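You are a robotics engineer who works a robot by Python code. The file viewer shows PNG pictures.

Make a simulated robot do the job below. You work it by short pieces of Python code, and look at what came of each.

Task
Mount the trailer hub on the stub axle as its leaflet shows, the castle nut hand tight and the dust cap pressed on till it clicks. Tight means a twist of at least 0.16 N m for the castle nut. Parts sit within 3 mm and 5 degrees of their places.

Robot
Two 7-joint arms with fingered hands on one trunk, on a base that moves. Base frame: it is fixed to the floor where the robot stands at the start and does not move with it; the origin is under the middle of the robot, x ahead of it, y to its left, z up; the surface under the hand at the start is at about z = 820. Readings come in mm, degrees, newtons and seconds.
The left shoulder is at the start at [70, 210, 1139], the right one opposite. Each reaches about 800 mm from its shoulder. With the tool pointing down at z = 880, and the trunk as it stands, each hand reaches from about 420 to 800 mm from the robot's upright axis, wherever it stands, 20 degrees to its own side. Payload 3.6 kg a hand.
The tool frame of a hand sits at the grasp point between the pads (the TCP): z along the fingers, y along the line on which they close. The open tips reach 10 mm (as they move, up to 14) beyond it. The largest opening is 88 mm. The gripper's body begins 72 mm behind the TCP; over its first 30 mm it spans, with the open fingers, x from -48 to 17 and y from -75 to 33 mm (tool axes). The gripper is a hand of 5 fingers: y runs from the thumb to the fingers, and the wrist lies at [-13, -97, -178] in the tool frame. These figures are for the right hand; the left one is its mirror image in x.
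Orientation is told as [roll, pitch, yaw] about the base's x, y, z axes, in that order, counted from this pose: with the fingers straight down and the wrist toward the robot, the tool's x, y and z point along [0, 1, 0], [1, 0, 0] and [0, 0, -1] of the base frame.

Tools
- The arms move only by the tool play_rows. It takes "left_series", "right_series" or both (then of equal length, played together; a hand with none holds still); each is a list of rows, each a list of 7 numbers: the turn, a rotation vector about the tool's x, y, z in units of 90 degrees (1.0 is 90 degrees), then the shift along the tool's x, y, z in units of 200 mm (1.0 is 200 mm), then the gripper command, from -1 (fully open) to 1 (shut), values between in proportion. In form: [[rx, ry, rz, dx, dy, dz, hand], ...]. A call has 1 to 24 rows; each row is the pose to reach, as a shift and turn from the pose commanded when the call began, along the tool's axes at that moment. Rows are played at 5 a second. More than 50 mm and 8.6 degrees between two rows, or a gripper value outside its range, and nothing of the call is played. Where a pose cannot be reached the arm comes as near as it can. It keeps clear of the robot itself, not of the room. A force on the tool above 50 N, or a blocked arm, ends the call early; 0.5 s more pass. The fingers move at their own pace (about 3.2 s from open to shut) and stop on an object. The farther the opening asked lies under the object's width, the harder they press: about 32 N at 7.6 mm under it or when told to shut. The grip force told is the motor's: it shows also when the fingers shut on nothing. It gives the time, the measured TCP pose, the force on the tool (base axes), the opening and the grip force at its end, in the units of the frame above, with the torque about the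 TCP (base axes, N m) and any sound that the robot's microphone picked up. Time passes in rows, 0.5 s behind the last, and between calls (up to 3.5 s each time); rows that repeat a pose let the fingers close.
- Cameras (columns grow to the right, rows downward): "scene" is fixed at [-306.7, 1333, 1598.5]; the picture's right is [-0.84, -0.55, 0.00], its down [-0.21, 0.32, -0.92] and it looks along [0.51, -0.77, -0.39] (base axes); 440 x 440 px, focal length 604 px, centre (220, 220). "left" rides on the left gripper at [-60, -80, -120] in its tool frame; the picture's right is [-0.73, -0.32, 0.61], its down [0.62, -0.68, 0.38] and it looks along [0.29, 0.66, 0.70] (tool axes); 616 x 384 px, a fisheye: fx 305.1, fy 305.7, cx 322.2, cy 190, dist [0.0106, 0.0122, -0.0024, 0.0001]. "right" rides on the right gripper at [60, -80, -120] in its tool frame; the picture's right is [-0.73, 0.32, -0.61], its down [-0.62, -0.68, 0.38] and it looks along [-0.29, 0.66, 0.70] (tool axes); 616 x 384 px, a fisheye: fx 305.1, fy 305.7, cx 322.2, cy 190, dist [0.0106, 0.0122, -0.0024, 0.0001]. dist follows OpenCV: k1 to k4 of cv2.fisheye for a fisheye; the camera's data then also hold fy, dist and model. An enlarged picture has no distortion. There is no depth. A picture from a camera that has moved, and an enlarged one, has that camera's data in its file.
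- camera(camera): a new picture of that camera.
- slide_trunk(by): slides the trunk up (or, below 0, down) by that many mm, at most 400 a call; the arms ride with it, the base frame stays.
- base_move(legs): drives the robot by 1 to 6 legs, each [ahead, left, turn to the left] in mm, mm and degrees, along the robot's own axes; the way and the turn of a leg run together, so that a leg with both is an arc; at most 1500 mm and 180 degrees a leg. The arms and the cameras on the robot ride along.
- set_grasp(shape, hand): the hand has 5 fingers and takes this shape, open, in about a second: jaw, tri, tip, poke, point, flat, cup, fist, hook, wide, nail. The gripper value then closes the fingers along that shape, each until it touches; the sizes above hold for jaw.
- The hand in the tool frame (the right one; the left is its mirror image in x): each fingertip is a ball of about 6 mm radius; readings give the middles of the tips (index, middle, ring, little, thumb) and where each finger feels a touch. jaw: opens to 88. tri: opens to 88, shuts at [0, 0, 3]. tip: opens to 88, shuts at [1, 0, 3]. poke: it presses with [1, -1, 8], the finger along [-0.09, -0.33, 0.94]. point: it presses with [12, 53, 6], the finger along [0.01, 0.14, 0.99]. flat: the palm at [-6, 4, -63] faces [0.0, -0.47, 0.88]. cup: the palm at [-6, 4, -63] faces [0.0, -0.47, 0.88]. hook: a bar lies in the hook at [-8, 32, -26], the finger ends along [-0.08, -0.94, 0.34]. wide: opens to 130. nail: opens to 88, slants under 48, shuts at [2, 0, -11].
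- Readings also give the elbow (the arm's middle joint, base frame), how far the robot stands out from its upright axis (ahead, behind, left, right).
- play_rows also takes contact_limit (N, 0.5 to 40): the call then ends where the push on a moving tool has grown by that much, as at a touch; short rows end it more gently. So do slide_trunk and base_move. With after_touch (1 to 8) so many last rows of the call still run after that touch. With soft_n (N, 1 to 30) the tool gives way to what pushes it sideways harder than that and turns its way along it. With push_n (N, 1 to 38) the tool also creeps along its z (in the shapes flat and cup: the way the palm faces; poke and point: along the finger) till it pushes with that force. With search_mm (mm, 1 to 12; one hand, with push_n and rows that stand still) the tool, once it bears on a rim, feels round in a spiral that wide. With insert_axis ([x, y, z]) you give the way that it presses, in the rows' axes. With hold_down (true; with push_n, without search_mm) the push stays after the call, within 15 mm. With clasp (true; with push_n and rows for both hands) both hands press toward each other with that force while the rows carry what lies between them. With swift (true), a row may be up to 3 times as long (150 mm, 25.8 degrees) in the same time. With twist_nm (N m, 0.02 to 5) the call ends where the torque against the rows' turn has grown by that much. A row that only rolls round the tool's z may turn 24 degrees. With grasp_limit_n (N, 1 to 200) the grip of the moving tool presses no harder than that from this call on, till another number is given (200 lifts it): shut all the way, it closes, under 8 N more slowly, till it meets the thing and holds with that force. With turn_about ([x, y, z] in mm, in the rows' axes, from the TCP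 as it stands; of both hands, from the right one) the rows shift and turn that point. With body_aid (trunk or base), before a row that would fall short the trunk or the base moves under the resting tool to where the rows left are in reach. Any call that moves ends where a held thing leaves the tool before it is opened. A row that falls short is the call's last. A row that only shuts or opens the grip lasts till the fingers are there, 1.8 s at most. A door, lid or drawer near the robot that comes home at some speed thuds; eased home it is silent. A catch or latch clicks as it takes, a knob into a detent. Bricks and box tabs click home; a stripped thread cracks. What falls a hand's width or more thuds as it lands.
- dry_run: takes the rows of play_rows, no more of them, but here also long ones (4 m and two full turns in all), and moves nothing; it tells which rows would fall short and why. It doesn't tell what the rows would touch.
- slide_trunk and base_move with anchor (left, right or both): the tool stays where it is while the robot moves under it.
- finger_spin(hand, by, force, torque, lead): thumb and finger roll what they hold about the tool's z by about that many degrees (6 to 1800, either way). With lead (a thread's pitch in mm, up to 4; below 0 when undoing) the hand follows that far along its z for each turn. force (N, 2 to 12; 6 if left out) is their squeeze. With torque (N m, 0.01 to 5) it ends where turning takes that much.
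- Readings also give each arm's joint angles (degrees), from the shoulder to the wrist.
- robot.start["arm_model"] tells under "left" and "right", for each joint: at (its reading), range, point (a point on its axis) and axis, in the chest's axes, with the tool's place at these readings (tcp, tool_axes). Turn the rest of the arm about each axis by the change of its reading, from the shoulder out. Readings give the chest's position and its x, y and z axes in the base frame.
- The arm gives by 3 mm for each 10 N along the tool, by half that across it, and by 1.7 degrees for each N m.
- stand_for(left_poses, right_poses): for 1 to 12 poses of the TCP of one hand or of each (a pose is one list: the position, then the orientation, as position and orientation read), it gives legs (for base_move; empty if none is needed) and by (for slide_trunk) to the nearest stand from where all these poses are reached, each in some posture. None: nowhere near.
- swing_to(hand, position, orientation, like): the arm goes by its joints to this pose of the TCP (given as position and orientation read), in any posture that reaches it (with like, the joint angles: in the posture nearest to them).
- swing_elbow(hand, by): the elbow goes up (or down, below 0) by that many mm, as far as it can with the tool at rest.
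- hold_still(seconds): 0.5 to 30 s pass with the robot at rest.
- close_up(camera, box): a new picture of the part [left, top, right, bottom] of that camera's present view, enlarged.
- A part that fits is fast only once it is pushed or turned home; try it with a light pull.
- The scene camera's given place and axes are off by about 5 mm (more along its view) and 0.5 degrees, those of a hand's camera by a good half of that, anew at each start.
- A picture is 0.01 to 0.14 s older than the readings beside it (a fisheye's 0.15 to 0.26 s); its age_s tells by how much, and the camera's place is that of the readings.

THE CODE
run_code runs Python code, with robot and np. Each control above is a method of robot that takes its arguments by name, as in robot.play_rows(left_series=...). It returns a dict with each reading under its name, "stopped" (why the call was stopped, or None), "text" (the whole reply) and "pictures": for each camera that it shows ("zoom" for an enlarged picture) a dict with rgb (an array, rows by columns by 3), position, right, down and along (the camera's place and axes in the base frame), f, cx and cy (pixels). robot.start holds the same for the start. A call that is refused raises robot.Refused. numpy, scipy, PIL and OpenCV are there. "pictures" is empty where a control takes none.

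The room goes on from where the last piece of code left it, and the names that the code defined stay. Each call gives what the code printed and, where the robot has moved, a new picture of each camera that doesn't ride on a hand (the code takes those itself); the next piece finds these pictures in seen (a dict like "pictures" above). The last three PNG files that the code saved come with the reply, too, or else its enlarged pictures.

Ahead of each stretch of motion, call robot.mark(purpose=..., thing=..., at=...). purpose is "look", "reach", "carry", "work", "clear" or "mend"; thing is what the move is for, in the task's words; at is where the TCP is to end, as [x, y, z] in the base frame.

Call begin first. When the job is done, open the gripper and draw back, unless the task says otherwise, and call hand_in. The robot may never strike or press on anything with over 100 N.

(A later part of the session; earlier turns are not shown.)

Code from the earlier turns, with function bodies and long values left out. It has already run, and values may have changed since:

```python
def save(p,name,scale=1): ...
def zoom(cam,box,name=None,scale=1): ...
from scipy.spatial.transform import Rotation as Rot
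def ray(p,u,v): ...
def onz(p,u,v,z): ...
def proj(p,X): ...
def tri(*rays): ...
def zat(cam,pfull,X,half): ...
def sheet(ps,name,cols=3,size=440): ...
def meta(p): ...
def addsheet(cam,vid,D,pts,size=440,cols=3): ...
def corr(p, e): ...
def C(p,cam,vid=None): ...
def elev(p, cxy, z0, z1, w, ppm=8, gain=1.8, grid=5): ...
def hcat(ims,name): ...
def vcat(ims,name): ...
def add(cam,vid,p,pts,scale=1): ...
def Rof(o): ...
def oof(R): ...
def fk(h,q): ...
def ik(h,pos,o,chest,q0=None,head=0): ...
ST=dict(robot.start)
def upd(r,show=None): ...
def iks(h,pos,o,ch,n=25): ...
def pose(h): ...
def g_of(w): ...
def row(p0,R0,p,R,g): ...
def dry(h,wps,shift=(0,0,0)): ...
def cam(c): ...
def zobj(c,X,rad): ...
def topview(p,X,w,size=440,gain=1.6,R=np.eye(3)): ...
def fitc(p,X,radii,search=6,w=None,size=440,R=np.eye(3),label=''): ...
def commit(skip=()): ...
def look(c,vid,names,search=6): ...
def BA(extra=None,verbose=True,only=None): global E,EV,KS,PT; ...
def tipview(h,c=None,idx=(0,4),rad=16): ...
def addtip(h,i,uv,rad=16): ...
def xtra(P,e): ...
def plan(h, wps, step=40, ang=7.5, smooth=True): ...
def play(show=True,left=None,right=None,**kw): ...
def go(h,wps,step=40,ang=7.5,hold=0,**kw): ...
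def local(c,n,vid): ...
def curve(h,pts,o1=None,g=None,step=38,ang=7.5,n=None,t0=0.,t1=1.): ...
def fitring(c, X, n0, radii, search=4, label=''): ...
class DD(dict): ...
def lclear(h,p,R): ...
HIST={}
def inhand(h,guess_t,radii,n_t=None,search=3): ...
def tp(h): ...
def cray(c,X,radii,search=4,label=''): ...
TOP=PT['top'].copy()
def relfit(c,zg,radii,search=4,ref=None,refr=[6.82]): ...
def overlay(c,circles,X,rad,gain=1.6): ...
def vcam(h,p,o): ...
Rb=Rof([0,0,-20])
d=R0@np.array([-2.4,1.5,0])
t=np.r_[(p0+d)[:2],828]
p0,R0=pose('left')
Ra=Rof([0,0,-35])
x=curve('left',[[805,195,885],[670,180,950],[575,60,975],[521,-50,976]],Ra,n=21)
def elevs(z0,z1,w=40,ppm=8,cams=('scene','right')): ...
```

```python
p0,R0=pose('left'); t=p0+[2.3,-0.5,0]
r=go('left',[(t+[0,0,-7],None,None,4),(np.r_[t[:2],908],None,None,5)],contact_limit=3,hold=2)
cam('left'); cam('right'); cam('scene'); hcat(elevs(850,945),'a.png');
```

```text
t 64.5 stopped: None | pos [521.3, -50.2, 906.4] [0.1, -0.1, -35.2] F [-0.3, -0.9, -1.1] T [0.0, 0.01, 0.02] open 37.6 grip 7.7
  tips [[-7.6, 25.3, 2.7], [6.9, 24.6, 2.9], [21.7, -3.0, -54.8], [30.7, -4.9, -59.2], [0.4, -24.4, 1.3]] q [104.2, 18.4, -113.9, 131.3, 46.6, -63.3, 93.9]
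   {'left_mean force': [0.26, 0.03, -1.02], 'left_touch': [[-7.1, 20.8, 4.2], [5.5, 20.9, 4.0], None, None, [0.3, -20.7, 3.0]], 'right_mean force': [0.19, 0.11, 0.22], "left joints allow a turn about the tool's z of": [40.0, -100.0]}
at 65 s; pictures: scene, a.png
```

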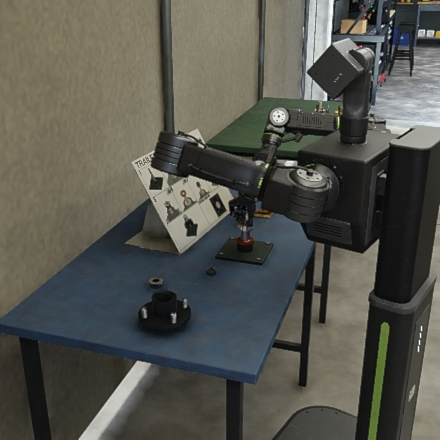

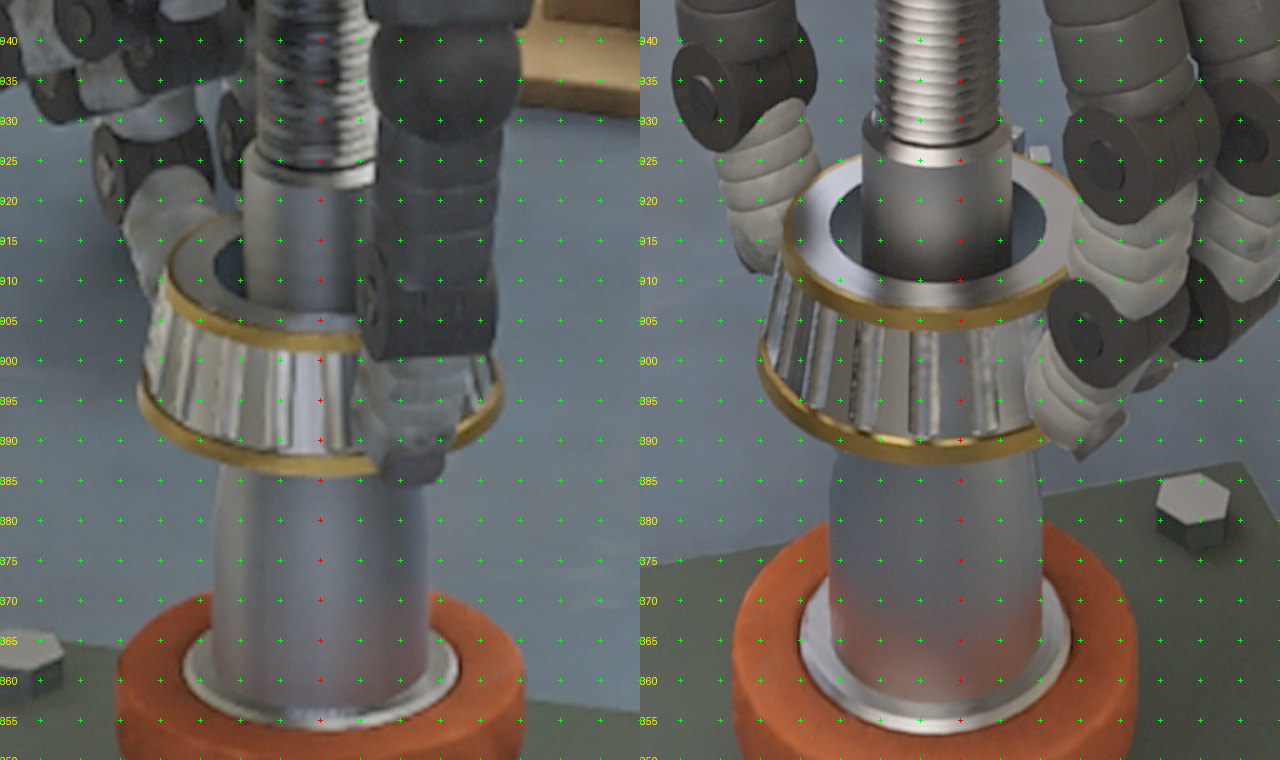

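```python
p0,R0=pose('left')
r=go('left',[(p0+[-0.1,0,-17],None,None,2.5)],contact_limit=3)
p0,R0=pose('left'); robot.mark(purpose='clear',thing='inner bearing',at=[float(x) for x in p0])
r=go('left',[(p0,None,g_of(76))],hold=2)
cam('left'); cam('right'); cam('scene'); hcat(elevs(835,920),'a.png');
```

```text
t 66.3 stopped: None | pos [522.4, -48.6, 891.4] [0.0, -0.2, -35.2] F [-0.1, 0.9, -0.5] T [0.03, 0.01, 0.0] open 37.7 grip 8.3
  tips [[-7.6, 25.3, 2.7], [6.9, 24.6, 2.9], [21.7, -3.0, -54.8], [30.7, -4.9, -59.2], [0.4, -24.4, 1.3]] q [101.8, 18.2, -115.3, 130.6, 43.3, -63.4, 94.5]
   {'left_touch': [[-7.1, 21.4, 4.3], [5.5, 20.6, 4.0], None, None, [-0.7, -21.1, 2.8]], "left joints allow a turn about the tool's z of": [50.0, -110.0]}
t 68.0 stopped: None | pos [522.5, -48.2, 890.9] [0.0, -0.1, -35.0] F [1.1, -0.1, -0.2] T [-0.03, -0.01, -0.03] open 75.7 grip 0.0
  tips [[-6.4, 43.9, 2.7], [7.4, 43.8, 3.1], [20.9, -6.0, -46.3], [31.0, -6.6, -53.3], [0.3, -44.5, 2.6]] q [101.7, 18.2, -115.3, 130.5, 43.3, -63.3, 94.5]
   {'left_mean force': [0.07, -0.04, -0.24], 'right_mean force': [-0.04, -0.02, 0.01], "left joints allow a turn about the tool's z of": [50.0, -110.0]}
at 68 s; pictures: scene, a.png
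```

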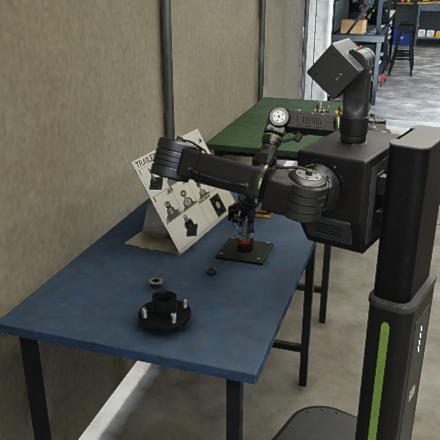

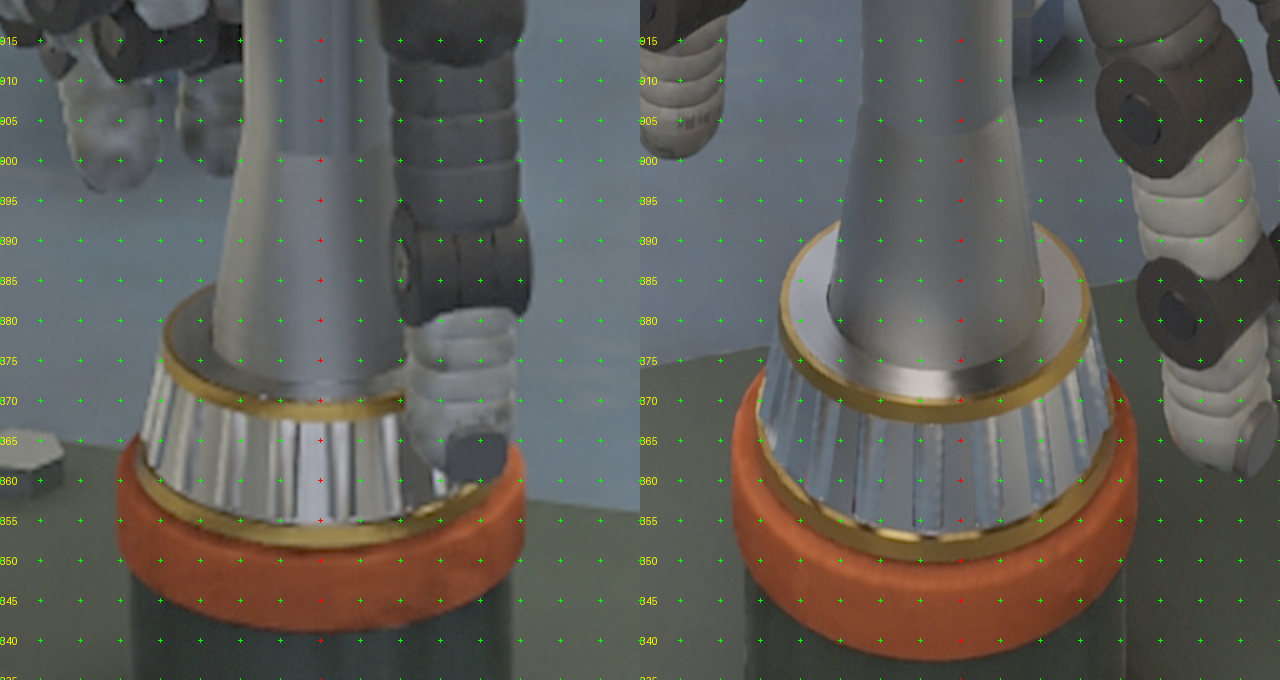

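```python
chn=np.array(ST['chest position'])
for y0,y1 in((-60,-60),(-2,-2),(25,-65)):
    q=ST['left_joint angles']
    for p,y in(([481,382,930],y0),([481,382,880],y0),([500,200,1020],(y0+y1)/2),([522,-49,1025],y1),([522,-49,915],y1)):
        q,e,el=ik('left',p,[0,0,y],chn,q); print(p,y,q,e,el)
    dry('left',[[522,-49,985,0,0,-35],[490,330,975,0,0,y0],[481,382,880,0,0,y0],[485,330,1000,0,0,y0],[522,-49,1025,0,0,y1],[522,-49,915,0,0,y1]])
```

```text
[481, 382, 930] -60 [ 62. 108. -75. 121. 124. -53. -61.] 0.0 [ 162.  510. 1179.]
[481, 382, 880] -60 [ 59. 105. -81. 119. 123. -46. -66.] 0.0 [ 176.  513. 1170.]
[500, 200, 1020] -60.0 [ 91.  84. -77. 139. 103. -62.  -5.] 0.0 [ 278.  512. 1147.]
[522, -49, 1025] -60 [112.  29. -98. 127.  81. -52.  46.] 0.0 [ 483.  331. 1242.]
[522, -49, 915] -60 [  93.   28. -103.  127.   57.  -53.   52.] 0.0 [ 503.  328. 1148.]
left hand would fall short: row 2 (row 2: joint 4 at its end (1 is at the shoulder); short by 275.0 mm and 18.0 degrees; another posture of the arm reaches the last pose; with body_aid the robot looks for a place from which the rows are in reach)
left fingertips at the last pose, as now bent (base frame): [[536.0, -92.0, 912.0], [548.0, -85.0, 912.0], [536.0, -35.0, 961.0], [544.0, -30.0, 968.0], [498.0, -11.0, 913.0]]
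[481, 382, 930] -2 [  97.  116. -103.  141.   66.  -55.   29.] 0.0 [ 109.  497. 1119.]
[481, 382, 880] -2 [ 64. 112. -90. 139.  49. -37.  46.] 0.0 [ 140.  505. 1178.]
[500, 200, 1020] -2.0 [ 159.   57. -147.  144.   86.  -59.   75.] 30.3 [ 304.  459. 1299.]
[522, -49, 1025] -2 [ 139.    5. -114.  126.   86.  -63.  117.] 0.0 [ 429.  211. 1365.]
[522, -49, 915] -2 [ 122.   -2. -123.  126.   65.  -66.  133.] 0.0 [ 485.  174. 1292.]
left hand would fall short: row 2, 3, 4, 5 (row 2: joint 4 at its end (1 is at the shoulder); short by 290.0 mm and 25.0 degrees; another posture of the arm reaches the last pose; with body_aid the robot looks for a place from which the rows are in reach)
left fingertips at the last pose, as now bent (base frame): [[564.0, -59.0, 912.0], [565.0, -45.0, 912.0], [515.0, -29.0, 961.0], [516.0, -19.0, 968.0], [475.0, -48.0, 913.0]]
[481, 382, 930] 25 [ 127.  114. -126.  144.   51.  -81.   58.] 11.8 [ 144.  498. 1063.]
[481, 382, 880] 25 [ 114.  112. -131.  144.   37.  -70.   67.] 3.3 [ 138.  501. 1083.]
[500, 200, 1020] -20.0 [ 159.   70. -147.  144.   88.  -57.   49.] 22.3 [ 283.  493. 1242.]
[522, -49, 1025] -65 [ 119.   28. -106.  125.   87.  -43.   39.] 0.0 [ 471.  328. 1270.]
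[522, -49, 915] -65 [  91.   29. -100.  126.   60.  -52.   43.] 0.0 [ 501.  333. 1138.]
left hand would fall short: row 2, 3, 4, 5 (row 2: joint 4 at its end (1 is at the shoulder); short by 291.0 mm and 46.0 degrees; another posture of the arm reaches the last pose; with body_aid the robot looks for a place from which the rows are in reach)
left fingertips at the last pose, as now bent (base frame): [[532.0, -93.0, 912.0], [545.0, -87.0, 912.0], [537.0, -36.0, 961.0], [546.0, -32.0, 968.0], [502.0, -9.0, 913.0]]
at 68 s; pictures: scene
```

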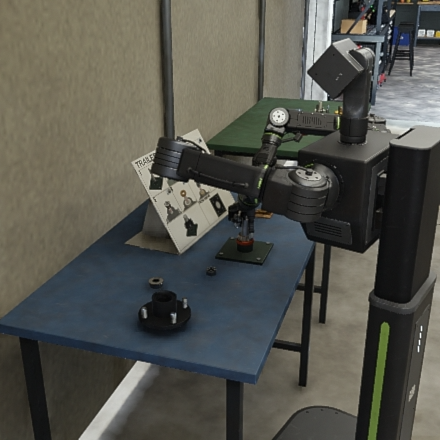

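```python
def dryx(h,x):
    p0,R0=pose(h); t=robot.dry_run(**{h+'_series':[row(p0,R0,*w) for w in x]})['text']; print(t.split('\n')[0]); return t.startswith('every')
p0,R0=pose('left'); Rh=Rof([0,0,-62])
x=curve('left',[p0+[0,0,45],p0+[0,0,88],[570,110,975],[550,270,955],[481,382,922]],Rh,g=g_of(78),n=21,t0=.15,t1=.7)
ok=dryx('left',x); print([p.round(0).tolist() for p,_,_ in x])
dry('left',[[522,-49,985,0,0,-35],[570,110,975,0,0,-48],[550,270,955,0,0,-62],[481,382,922,0,0,-62],[481,382,880,0,0,-62],[485,375,920,0,0,-62],[540,260,975,0,0,-62],[555,110,1022,0,0,-62],[522,-49,1025,0,0,-62],[522,-49,915,0,0,-62]])
```

```text
every row is in reach
[[522.0, -48.0, 900.0], [522.0, -48.0, 920.0], [522.0, -48.0, 952.0], [522.0, -48.0, 979.0], [526.0, -40.0, 979.0], [536.0, -17.0, 978.0], [548.0, 15.0, 978.0], [560.0, 52.0, 977.0], [568.0, 87.0, 976.0], [570.0, 118.0, 975.0], [569.0, 147.0, 973.0], [566.0, 176.0, 969.0], [562.0, 205.0, 966.0], [557.0, 234.0, 961.0], [552.0, 261.0, 957.0], [545.0, 287.0, 951.0], [533.0, 312.0, 945.0], [518.0, 336.0, 938.0], [500.0, 360.0, 930.0], [488.0, 375.0, 925.0], [481.0, 382.0, 922.0]]
every row is in reach
left fingertips at the last pose, as now bent (base frame): [[535.0, -92.0, 912.0], [547.0, -86.0, 912.0], [536.0, -35.0, 961.0], [545.0, -30.0, 968.0], [500.0, -10.0, 913.0]]
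at 68 s; pictures: scene
```

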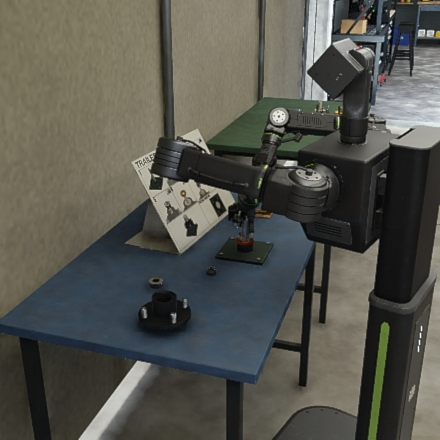

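```python
robot.mark(purpose='reach',thing='hub',at=[481,382,878])
r=play(left=x+[x[-1]]*3)
save(cam('left'),'b.png',2); cam('scene')
sheet(look('left','l5',['hub'],7)+[zobj('scene',PT['hub']+[0,0,10],80)],'a.png',cols=2,size=600); commit()
X=local('left','hub','l5'); pc,Rc=tp('left'); print(X,Rc.T@(X-pc))
```

```text
t 73.6 stopped: None | pos [482.7, 382.9, 921.7] [0.0, 0.2, -62.5] F [-0.2, -0.3, 0.0] T [0.01, 0.01, -0.05] open 77.4 grip 0.1
  tips [[-6.8, 44.3, 2.9], [6.2, 44.7, 2.8], [20.9, -6.0, -46.3], [29.8, -6.9, -52.3], [0.1, -46.0, 1.9]] q [115.9, 109.8, -116.8, 119.6, 110.9, -69.3, -55.2]
   {'left_mean force': [0.15, 0.15, 0.09], 'right_mean force': [-0.08, -0.16, -0.17], "left joints allow a turn about the tool's z of": [30.0, -70.0]}
l5 hub [482.91 377.8  889.33] d [ 2.44 -3.89] scale 1.003
[482.63901539 377.95966951 889.80715191] [-2.74311332  2.6891301  31.56993227]
at 74 s; pictures: scene, b.png, a.png
```

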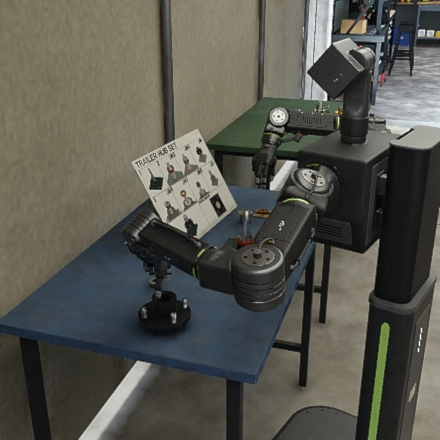

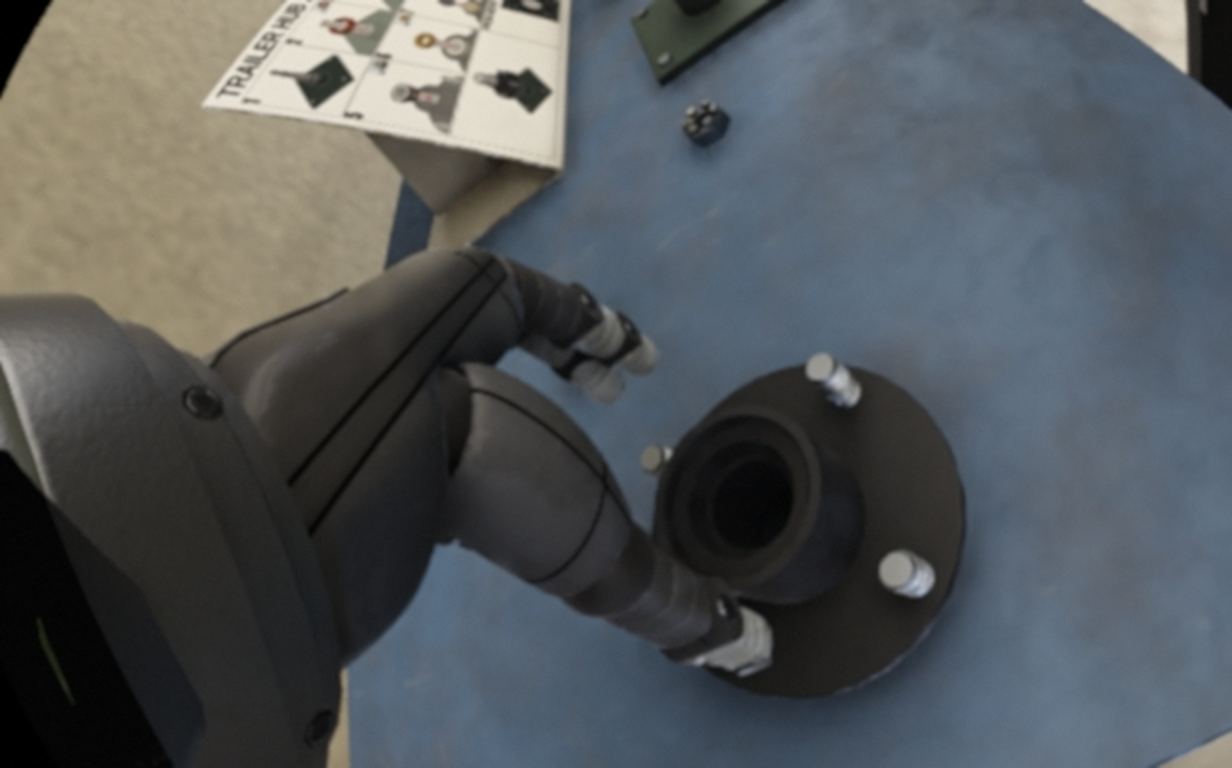

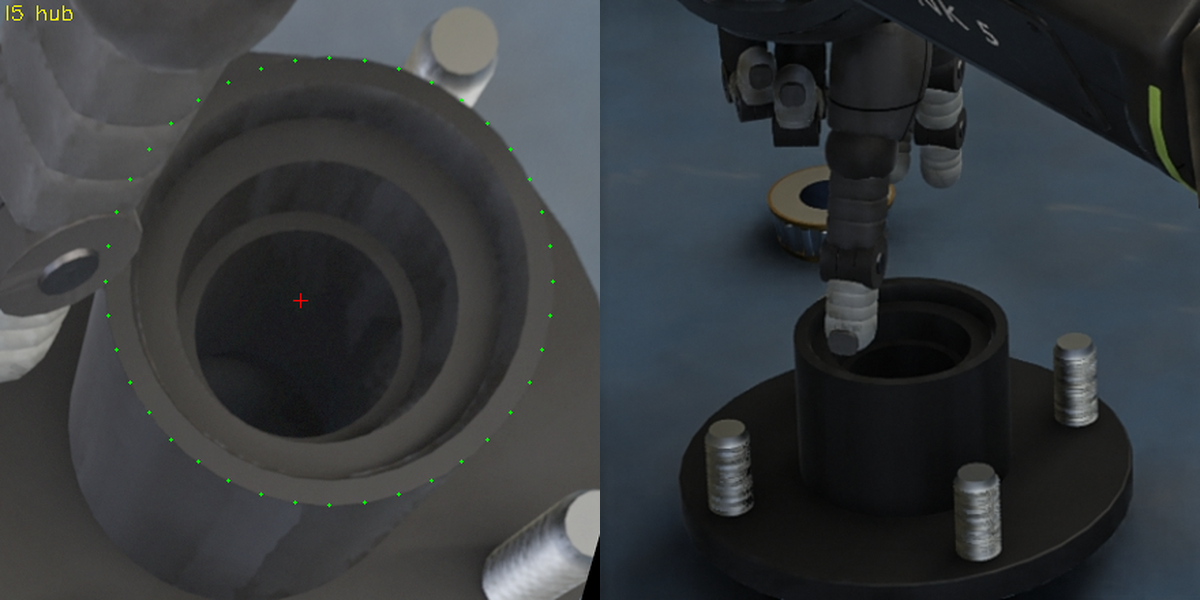

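```python
p0,R0=pose('left'); t=p0+R0@[-2.7,3.2,44.5]
r=go('left',[(t+[0,0,24],Rh,None,10),(t,Rh,None,8)],contact_limit=5)
p0,R0=pose('left'); r=go('left',[(p0,None,1.)],hold=2,grasp_limit_n=32)
cam('left'); HIST['closed']=zoom('left',[240,160,420,340]); cam('scene'); s1=zobj('scene',PT['hub']+[0,0,-10],85)
robot.mark(purpose='carry',thing='hub',at=[522,-49,912])
p0,R0=pose('left'); r=go('left',[(p0+[0,0,20],None,None,5)],hold=2)
cam('left'); HIST['lift']=zoom('left',[240,160,420,340]); cam('scene')
sheet([HIST['closed'],HIST['lift'],s1,zobj('scene',PT['hub']+[0,0,-10],85)],'a.png',cols=2,size=600)
```

```text
t 75.8 stopped: None | pos [480.4, 377.5, 878.5] [0.0, -0.3, -62.0] F [0.3, -0.5, -0.1] T [0.01, 0.0, 0.0] open 77.4 grip 0.1
  tips [[-6.8, 44.3, 2.9], [6.2, 44.7, 2.8], [20.9, -6.0, -46.3], [29.8, -6.9, -52.3], [0.1, -46.0, 1.9]] q [112.7, 109.3, -123.1, 119.1, 109.3, -61.0, -58.9]
   {"left joints allow a turn about the tool's z of": [40.0, -70.0]}
t 78.2 stopped: None | pos [479.9, 377.4, 878.4] [-0.1, -0.1, -62.1] F [-1.5, -1.0, 0.2] T [0.05, 0.04, -0.09] open 40.1 grip 32.2
  tips [[-6.8, 28.9, 3.3], [9.1, 29.2, 3.3], [20.8, -5.6, -52.4], [30.1, -5.7, -56.8], [-0.1, -33.4, 3.8]] q [112.6, 109.3, -123.1, 119.1, 109.3, -61.0, -58.9]
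   {'left_mean force': [-0.34, -0.39, -0.12], 'left_touch': [[-6.0, 26.0, 3.4], [6.8, 26.9, 3.4], None, None, [-0.7, -29.7, 1.6]], 'right_mean force': [-0.07, -0.12, 0.17], "left joints allow a turn about the tool's z of": [40.0, -70.0]}
t 80.4 stopped: None | pos [481.5, 376.7, 897.5] [-0.1, -0.3, -61.9] F [-0.6, -0.1, -15.2] T [-0.02, 0.01, 0.03] open 38.4 grip 32.4
  tips [[-6.8, 28.9, 3.3], [9.2, 29.2, 3.3], [21.3, -5.2, -55.7], [31.1, -5.2, -59.2], [-0.1, -33.4, 3.8]] q [114.9, 110.3, -120.5, 120.6, 109.4, -65.0, -56.2]
   {'left_mean force': [0.03, -0.01, -14.85], 'left_touch': [[-6.2, 26.5, 2.6], [7.1, 26.9, 2.3], None, None, [-0.4, -30.1, 2.9]], 'right_mean force': [0.18, 0.1, -0.14], "left joints allow a turn about the tool's z of": [40.0, -70.0]}
at 80 s; pictures: scene, a.png
```

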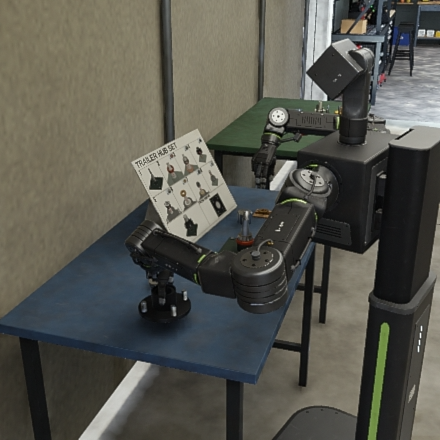

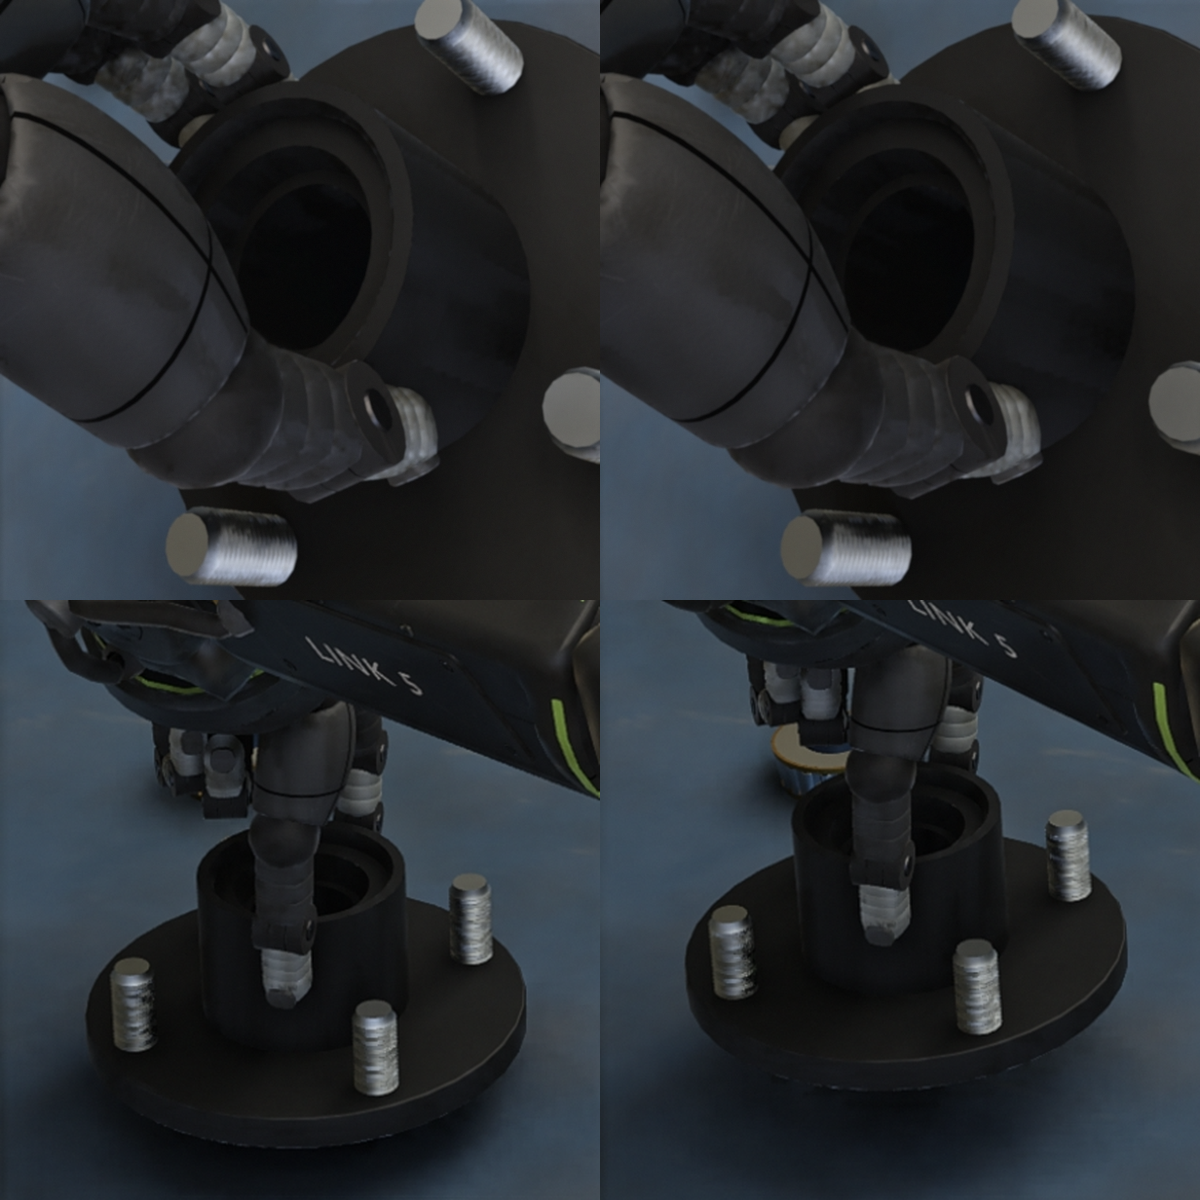

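```python
x=curve('left',[[535,270,960],[555,110,1020],[522,-49,1028]],Rh,n=21)
if dryx('left',x):
    r=play(left=x+[x[-1]]*3)
    save(cam('left'),'b.png',2); cam('right'); cam('scene'); hcat(elevs(915,1055,w=70,ppm=5.5),'a.png');
    sheet([HIST['lift'],zoom('left',[240,160,420,340])],'c.png',cols=2,size=600)
```

```text
every row is in reach
t 86.1 stopped: None | pos [520.2, -49.7, 1029.1] [-0.1, 0.1, -62.1] F [-0.7, -0.1, -15.4] T [-0.01, -0.02, -0.01] open 37.3 grip 32.4
  tips [[-7.5, 27.6, 3.2], [8.1, 29.2, 4.2], [20.4, -4.1, -55.0], [31.1, -5.2, -59.2], [-0.5, -33.3, 2.7]] q [122.4, 27.7, -107.4, 127.3, 86.1, -42.6, 45.0]
   {'left_mean force': [-0.07, 0.12, -14.84], 'left_touch': [[-7.7, 25.7, 3.0], [6.8, 26.7, 2.6], None, None, [-1.1, -30.1, 2.9]], 'right_mean force': [-0.14, -0.03, 0.04], "left joints allow a turn about the tool's z of": [100.0, -120.0]}
at 86 s; pictures: scene, b.png, a.png, c.png
```

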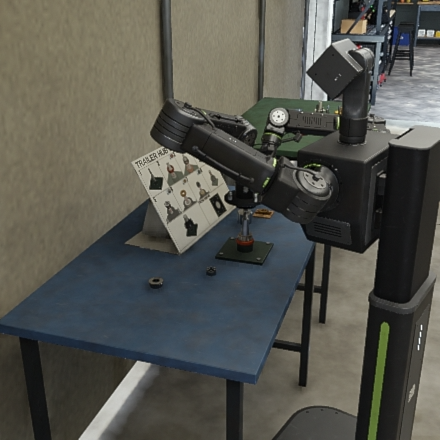

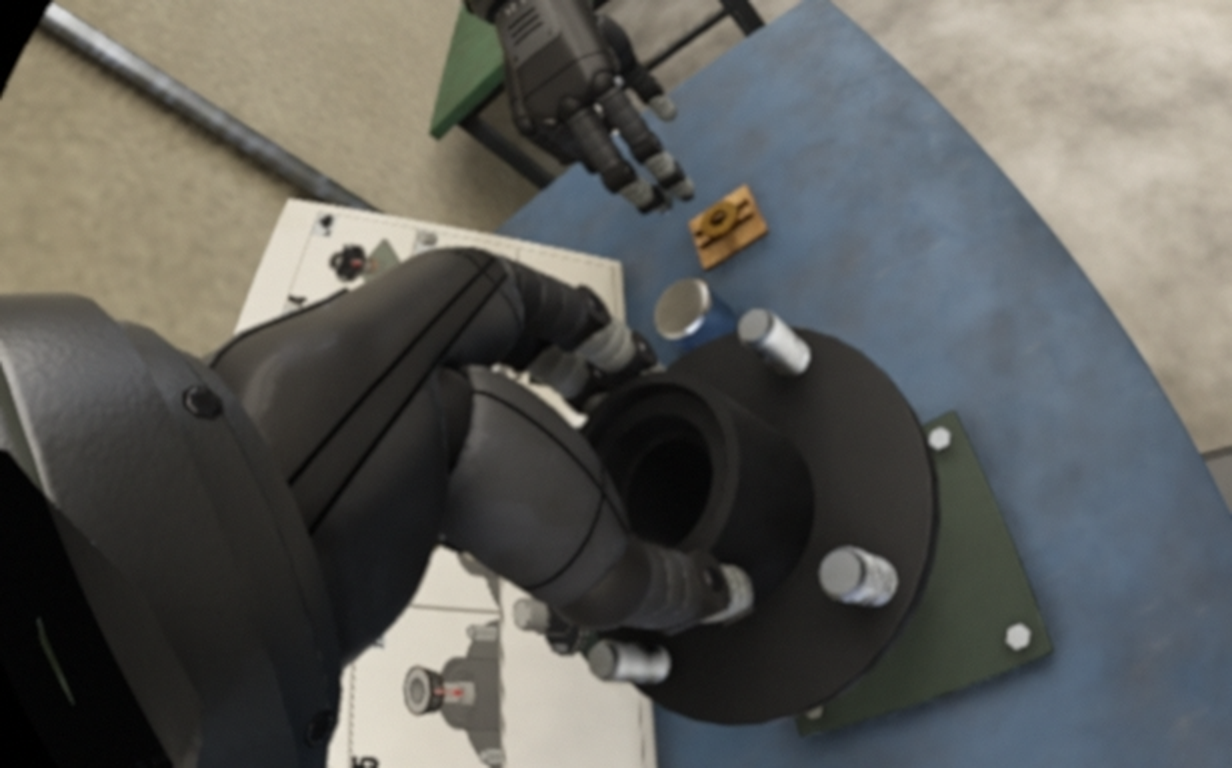

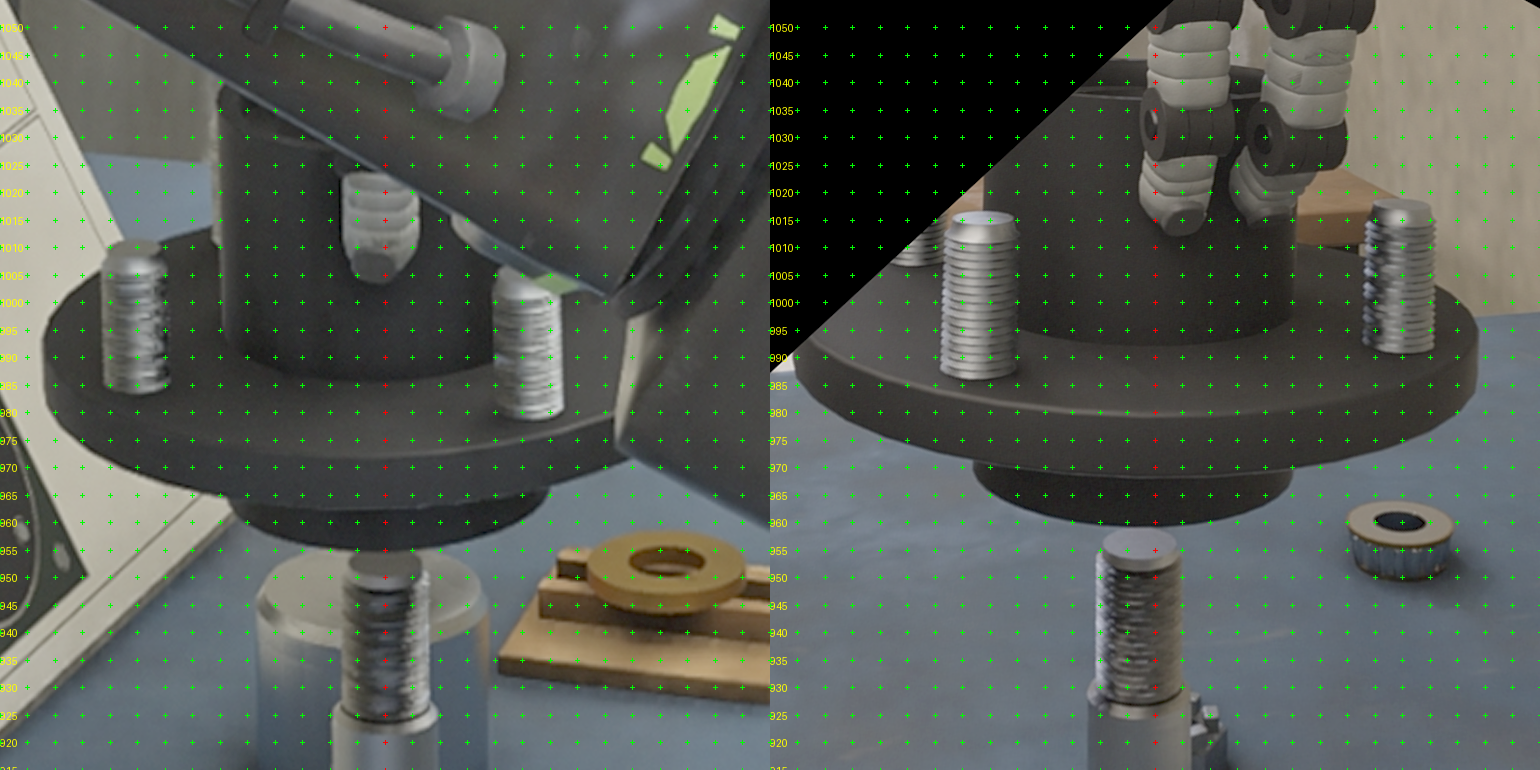

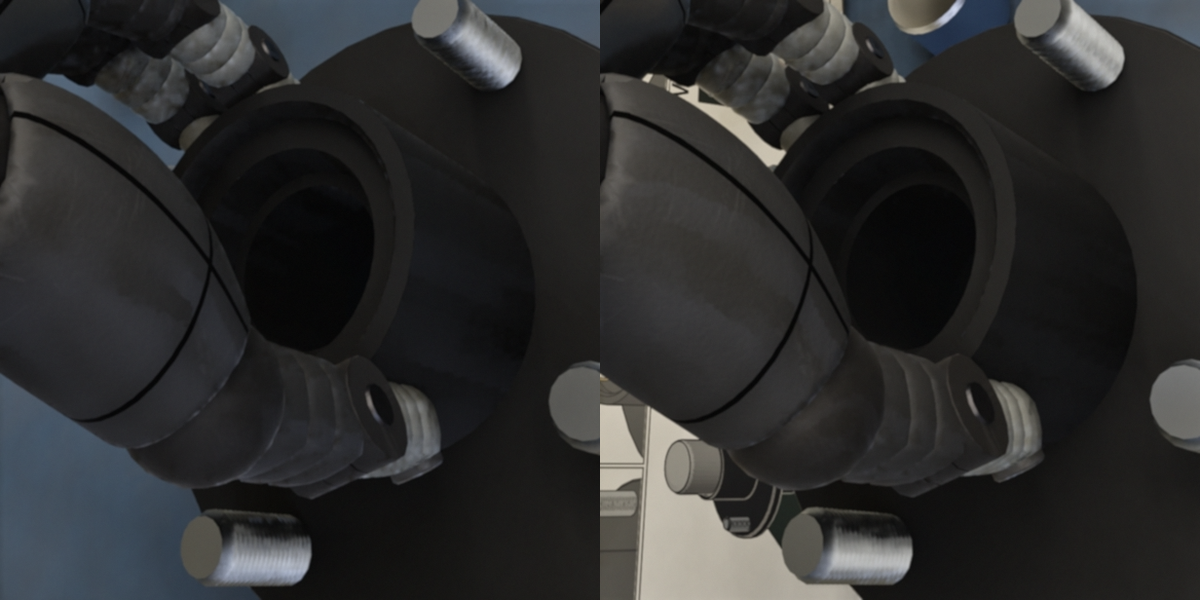

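```python
p0,R0=pose('left'); R1_=Rot.from_rotvec(np.radians([0.2,-1.8,0])).as_matrix()@R0; t=p0+[-0.7,-1.2,0]
r=go('left',[(t+[0,0,-10],R1_,None,5),(t+[0,0,-84],None,None,5)],contact_limit=4,hold=2)
cam('left'); cam('right'); cam('scene'); hcat(elevs(830,970,w=70,ppm=5.5),'a.png');
```

```text
t 90.4 stopped: None | pos [521.8, -49.9, 941.9] [1.5, -0.2, -62.2] F [0.4, -1.0, -14.9] T [-0.03, -0.01, 0.0] open 37.2 grip 31.9
  tips [[-7.0, 27.8, 3.9], [6.0, 29.8, 3.6], [20.4, -4.1, -55.0], [31.1, -5.2, -59.2], [0.1, -32.6, 2.8]] q [111.0, 25.0, -114.0, 129.6, 60.6, -42.2, 58.8]
   {'left_mean force': [0.06, 0.02, -14.91], 'left_touch': [[-5.6, 25.9, 4.2], [6.1, 26.5, 4.1], None, None, [0.2, -30.1, 2.6]], 'right_mean force': [-0.27, 0.14, 0.09], "left joints allow a turn about the tool's z of": [20.0, -120.0]}
at 90 s; pictures: scene, a.png
```

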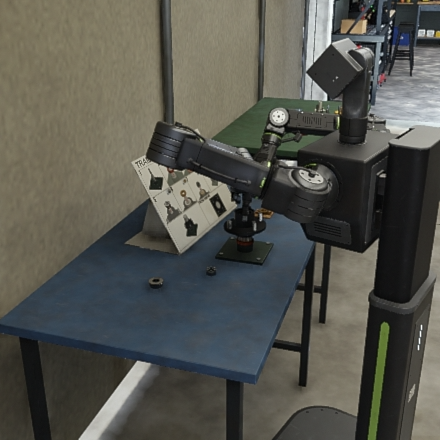

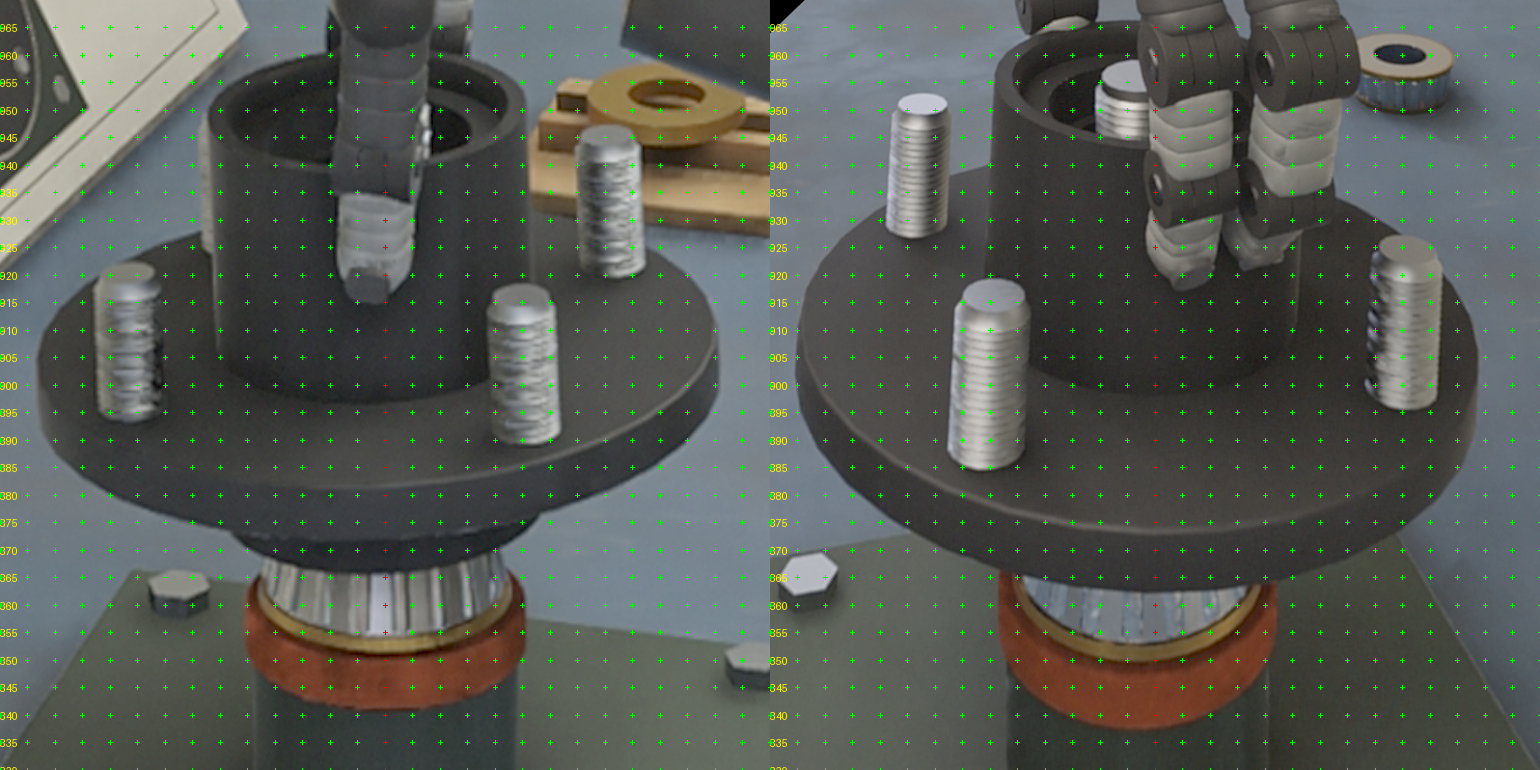

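```python
p0,R0=pose('left'); R1_=Rof([0.5,0,-62.2])
r=go('left',[(p0+[0,-2.4,-2],None,None,2),(p0+[0,-2.4,-7],None,None,2.5),(p0+[-1.5,-2.4,-16],R1_,None,2.3),(p0+[-1.6,-2.4,-32],None,None,1.5)],contact_limit=10)
cam('left'); cam('right'); cam('scene'); hcat(elevs(830,970,w=70,ppm=5.5),'a.png'); zoom('left',[240,160,420,340],'b.png');
```

```text
t 94.8 stopped: stopped in row 19 (left hand): the force on the tool changed by as much as was asked; the commanded pose now lies on the row's line, as far along as the tool got | pos [520.0, -51.5, 916.7] [0.9, -0.3, -62.1] F [0.1, -1.4, -11.8] T [-0.05, -0.05, -0.02] open 37.3 grip 31.6
  tips [[-7.0, 27.8, 3.9], [6.5, 29.2, 2.3], [20.4, -4.1, -55.0], [31.1, -5.2, -59.2], [-0.9, -32.2, 3.2]] q [106.9, 24.3, -115.3, 128.7, 55.1, -42.2, 60.9]
   {'left_touch': [[-5.0, 27.2, 4.4], [5.5, 26.0, 3.8], None, None, [-0.8, -29.9, 2.4]], "left joints allow a turn about the tool's z of": [20.0, -120.0], 'stopped in row 19 (left hand)': "the force on the tool changed by as much as was asked; the commanded pose now lies on the row's line, as far along as the tool got"}
at 95 s; pictures: scene, a.png, b.png
```

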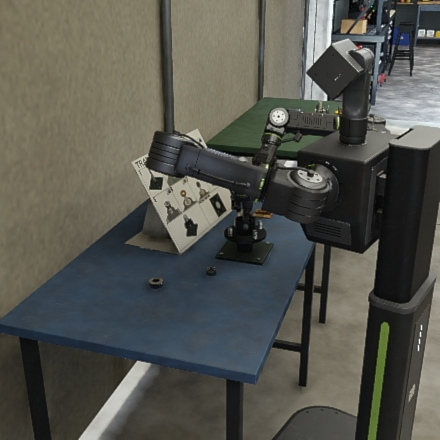

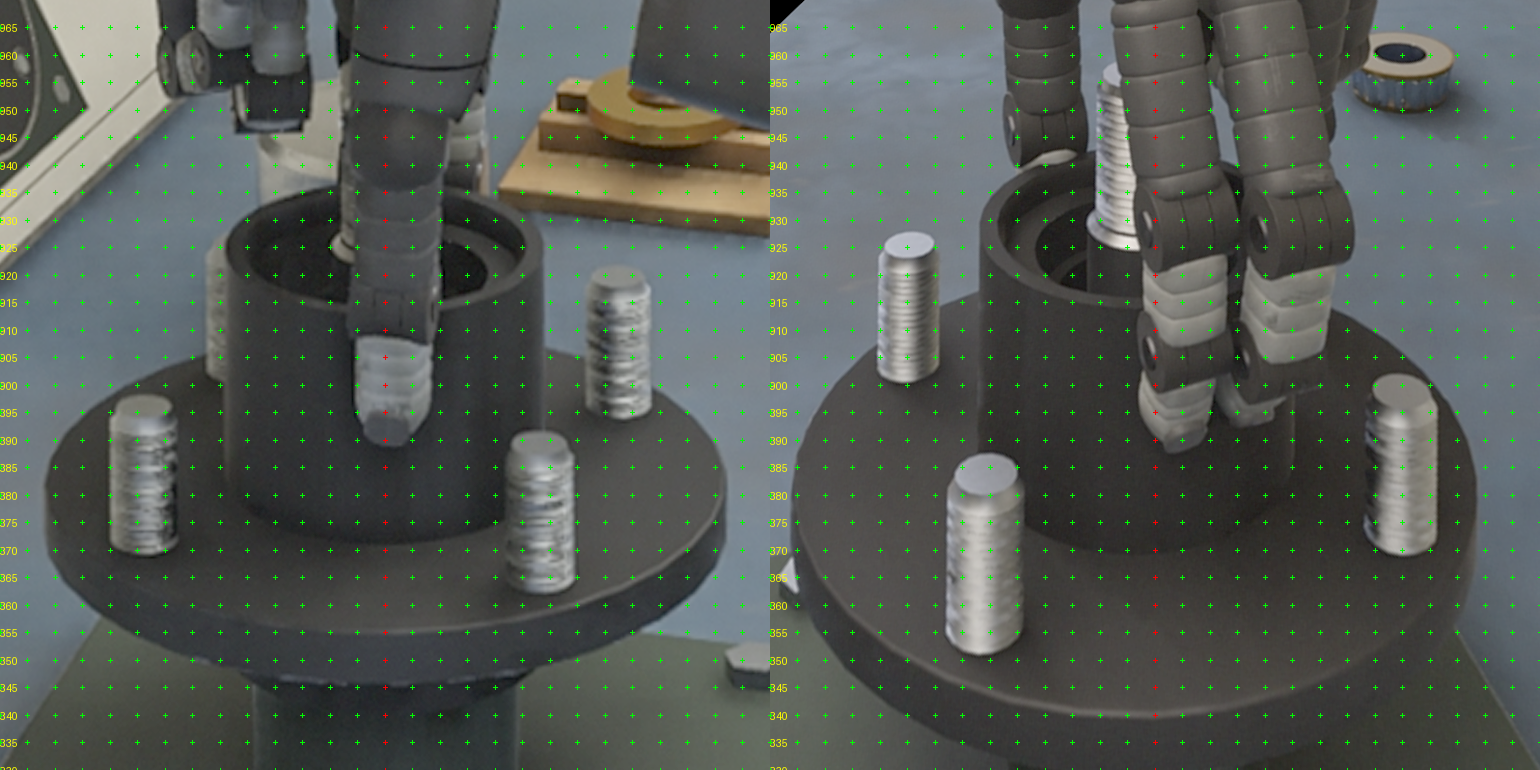

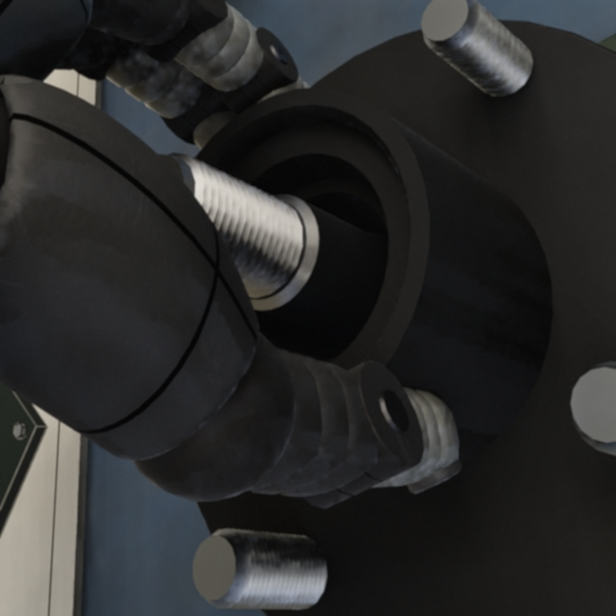

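```python
p0,R0=pose('left')
r=go('left',[(p0+[0,-0.2,-4],None,None,0.7)],contact_limit=16,hold=2)
cam('left'); cam('right'); cam('scene'); hcat(elevs(830,970,w=70,ppm=5.5),'a.png');
```

```text
t 96.5 stopped: None | pos [518.9, -51.8, 915.7] [0.9, -0.3, -62.1] F [2.1, 2.7, -5.1] T [-0.08, -0.03, 0.01] open 36.8 grip 32.0
  tips [[-7.0, 27.8, 3.9], [7.4, 29.7, 3.3], [20.4, -4.1, -55.0], [31.1, -5.2, -59.2], [-0.6, -33.3, 3.0]] q [106.6, 24.2, -115.1, 128.8, 54.6, -42.6, 61.3]
   {'left_mean force': [1.55, 1.28, -5.24], 'left_touch': [[-5.4, 24.7, 4.5], [7.3, 27.1, 3.0], None, None, [0.6, -29.7, 2.2]], 'right_mean force': [0.02, -0.01, 0.07], "left joints allow a turn about the tool's z of": [20.0, -120.0]}
at 97 s; pictures: scene, a.png
```

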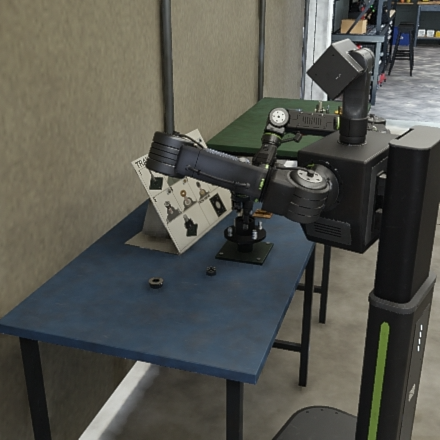

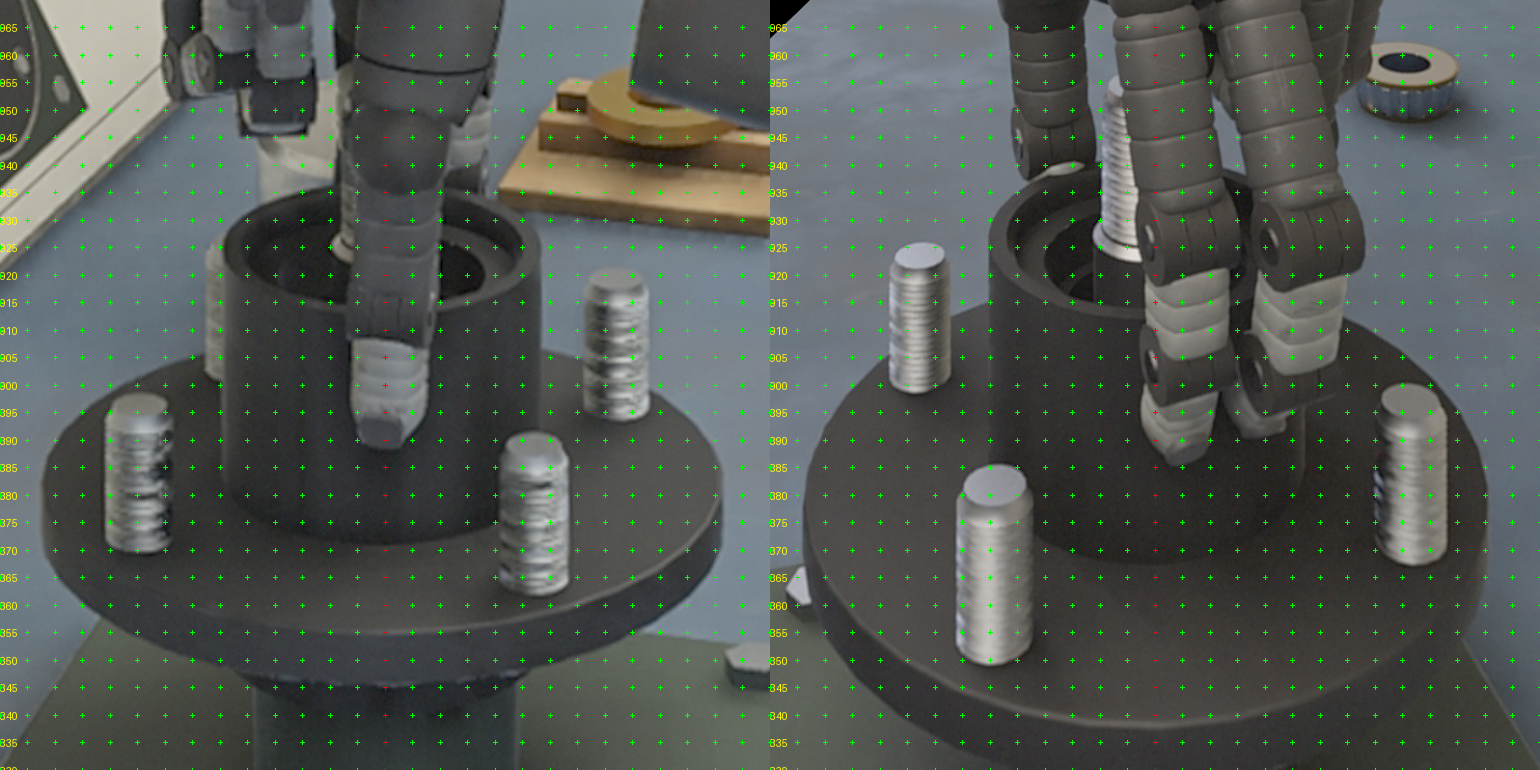

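```python
p0,R0=pose('left'); robot.mark(purpose='clear',thing='hub',at=[float(x) for x in p0+[0,0,62]])
r=go('left',[(p0+[0.3,0.3,-1],None,g_of(72))],hold=2)
cam('left'); cam('right'); cam('scene'); hcat(elevs(830,970,w=70,ppm=5.5),'a.png');
```

```text
t 97.7 stopped: None | pos [518.7, -52.9, 911.8] [0.9, -0.2, -62.1] F [-0.2, 0.3, -0.4] T [0.0, -0.01, 0.01] open 72.1 grip 0.1
  tips [[-8.3, 43.3, 4.1], [7.6, 44.2, 3.7], [21.3, -5.1, -51.6], [32.1, -6.0, -56.4], [-0.6, -43.9, 1.8]] q [105.9, 23.9, -115.4, 128.3, 54.2, -42.4, 61.1]
   {'left_mean force': [0.06, 0.49, 1.04], 'right_mean force': [0.37, -0.11, 0.23], "left joints allow a turn about the tool's z of": [20.0, -120.0]}
at 98 s; pictures: scene, a.png
```

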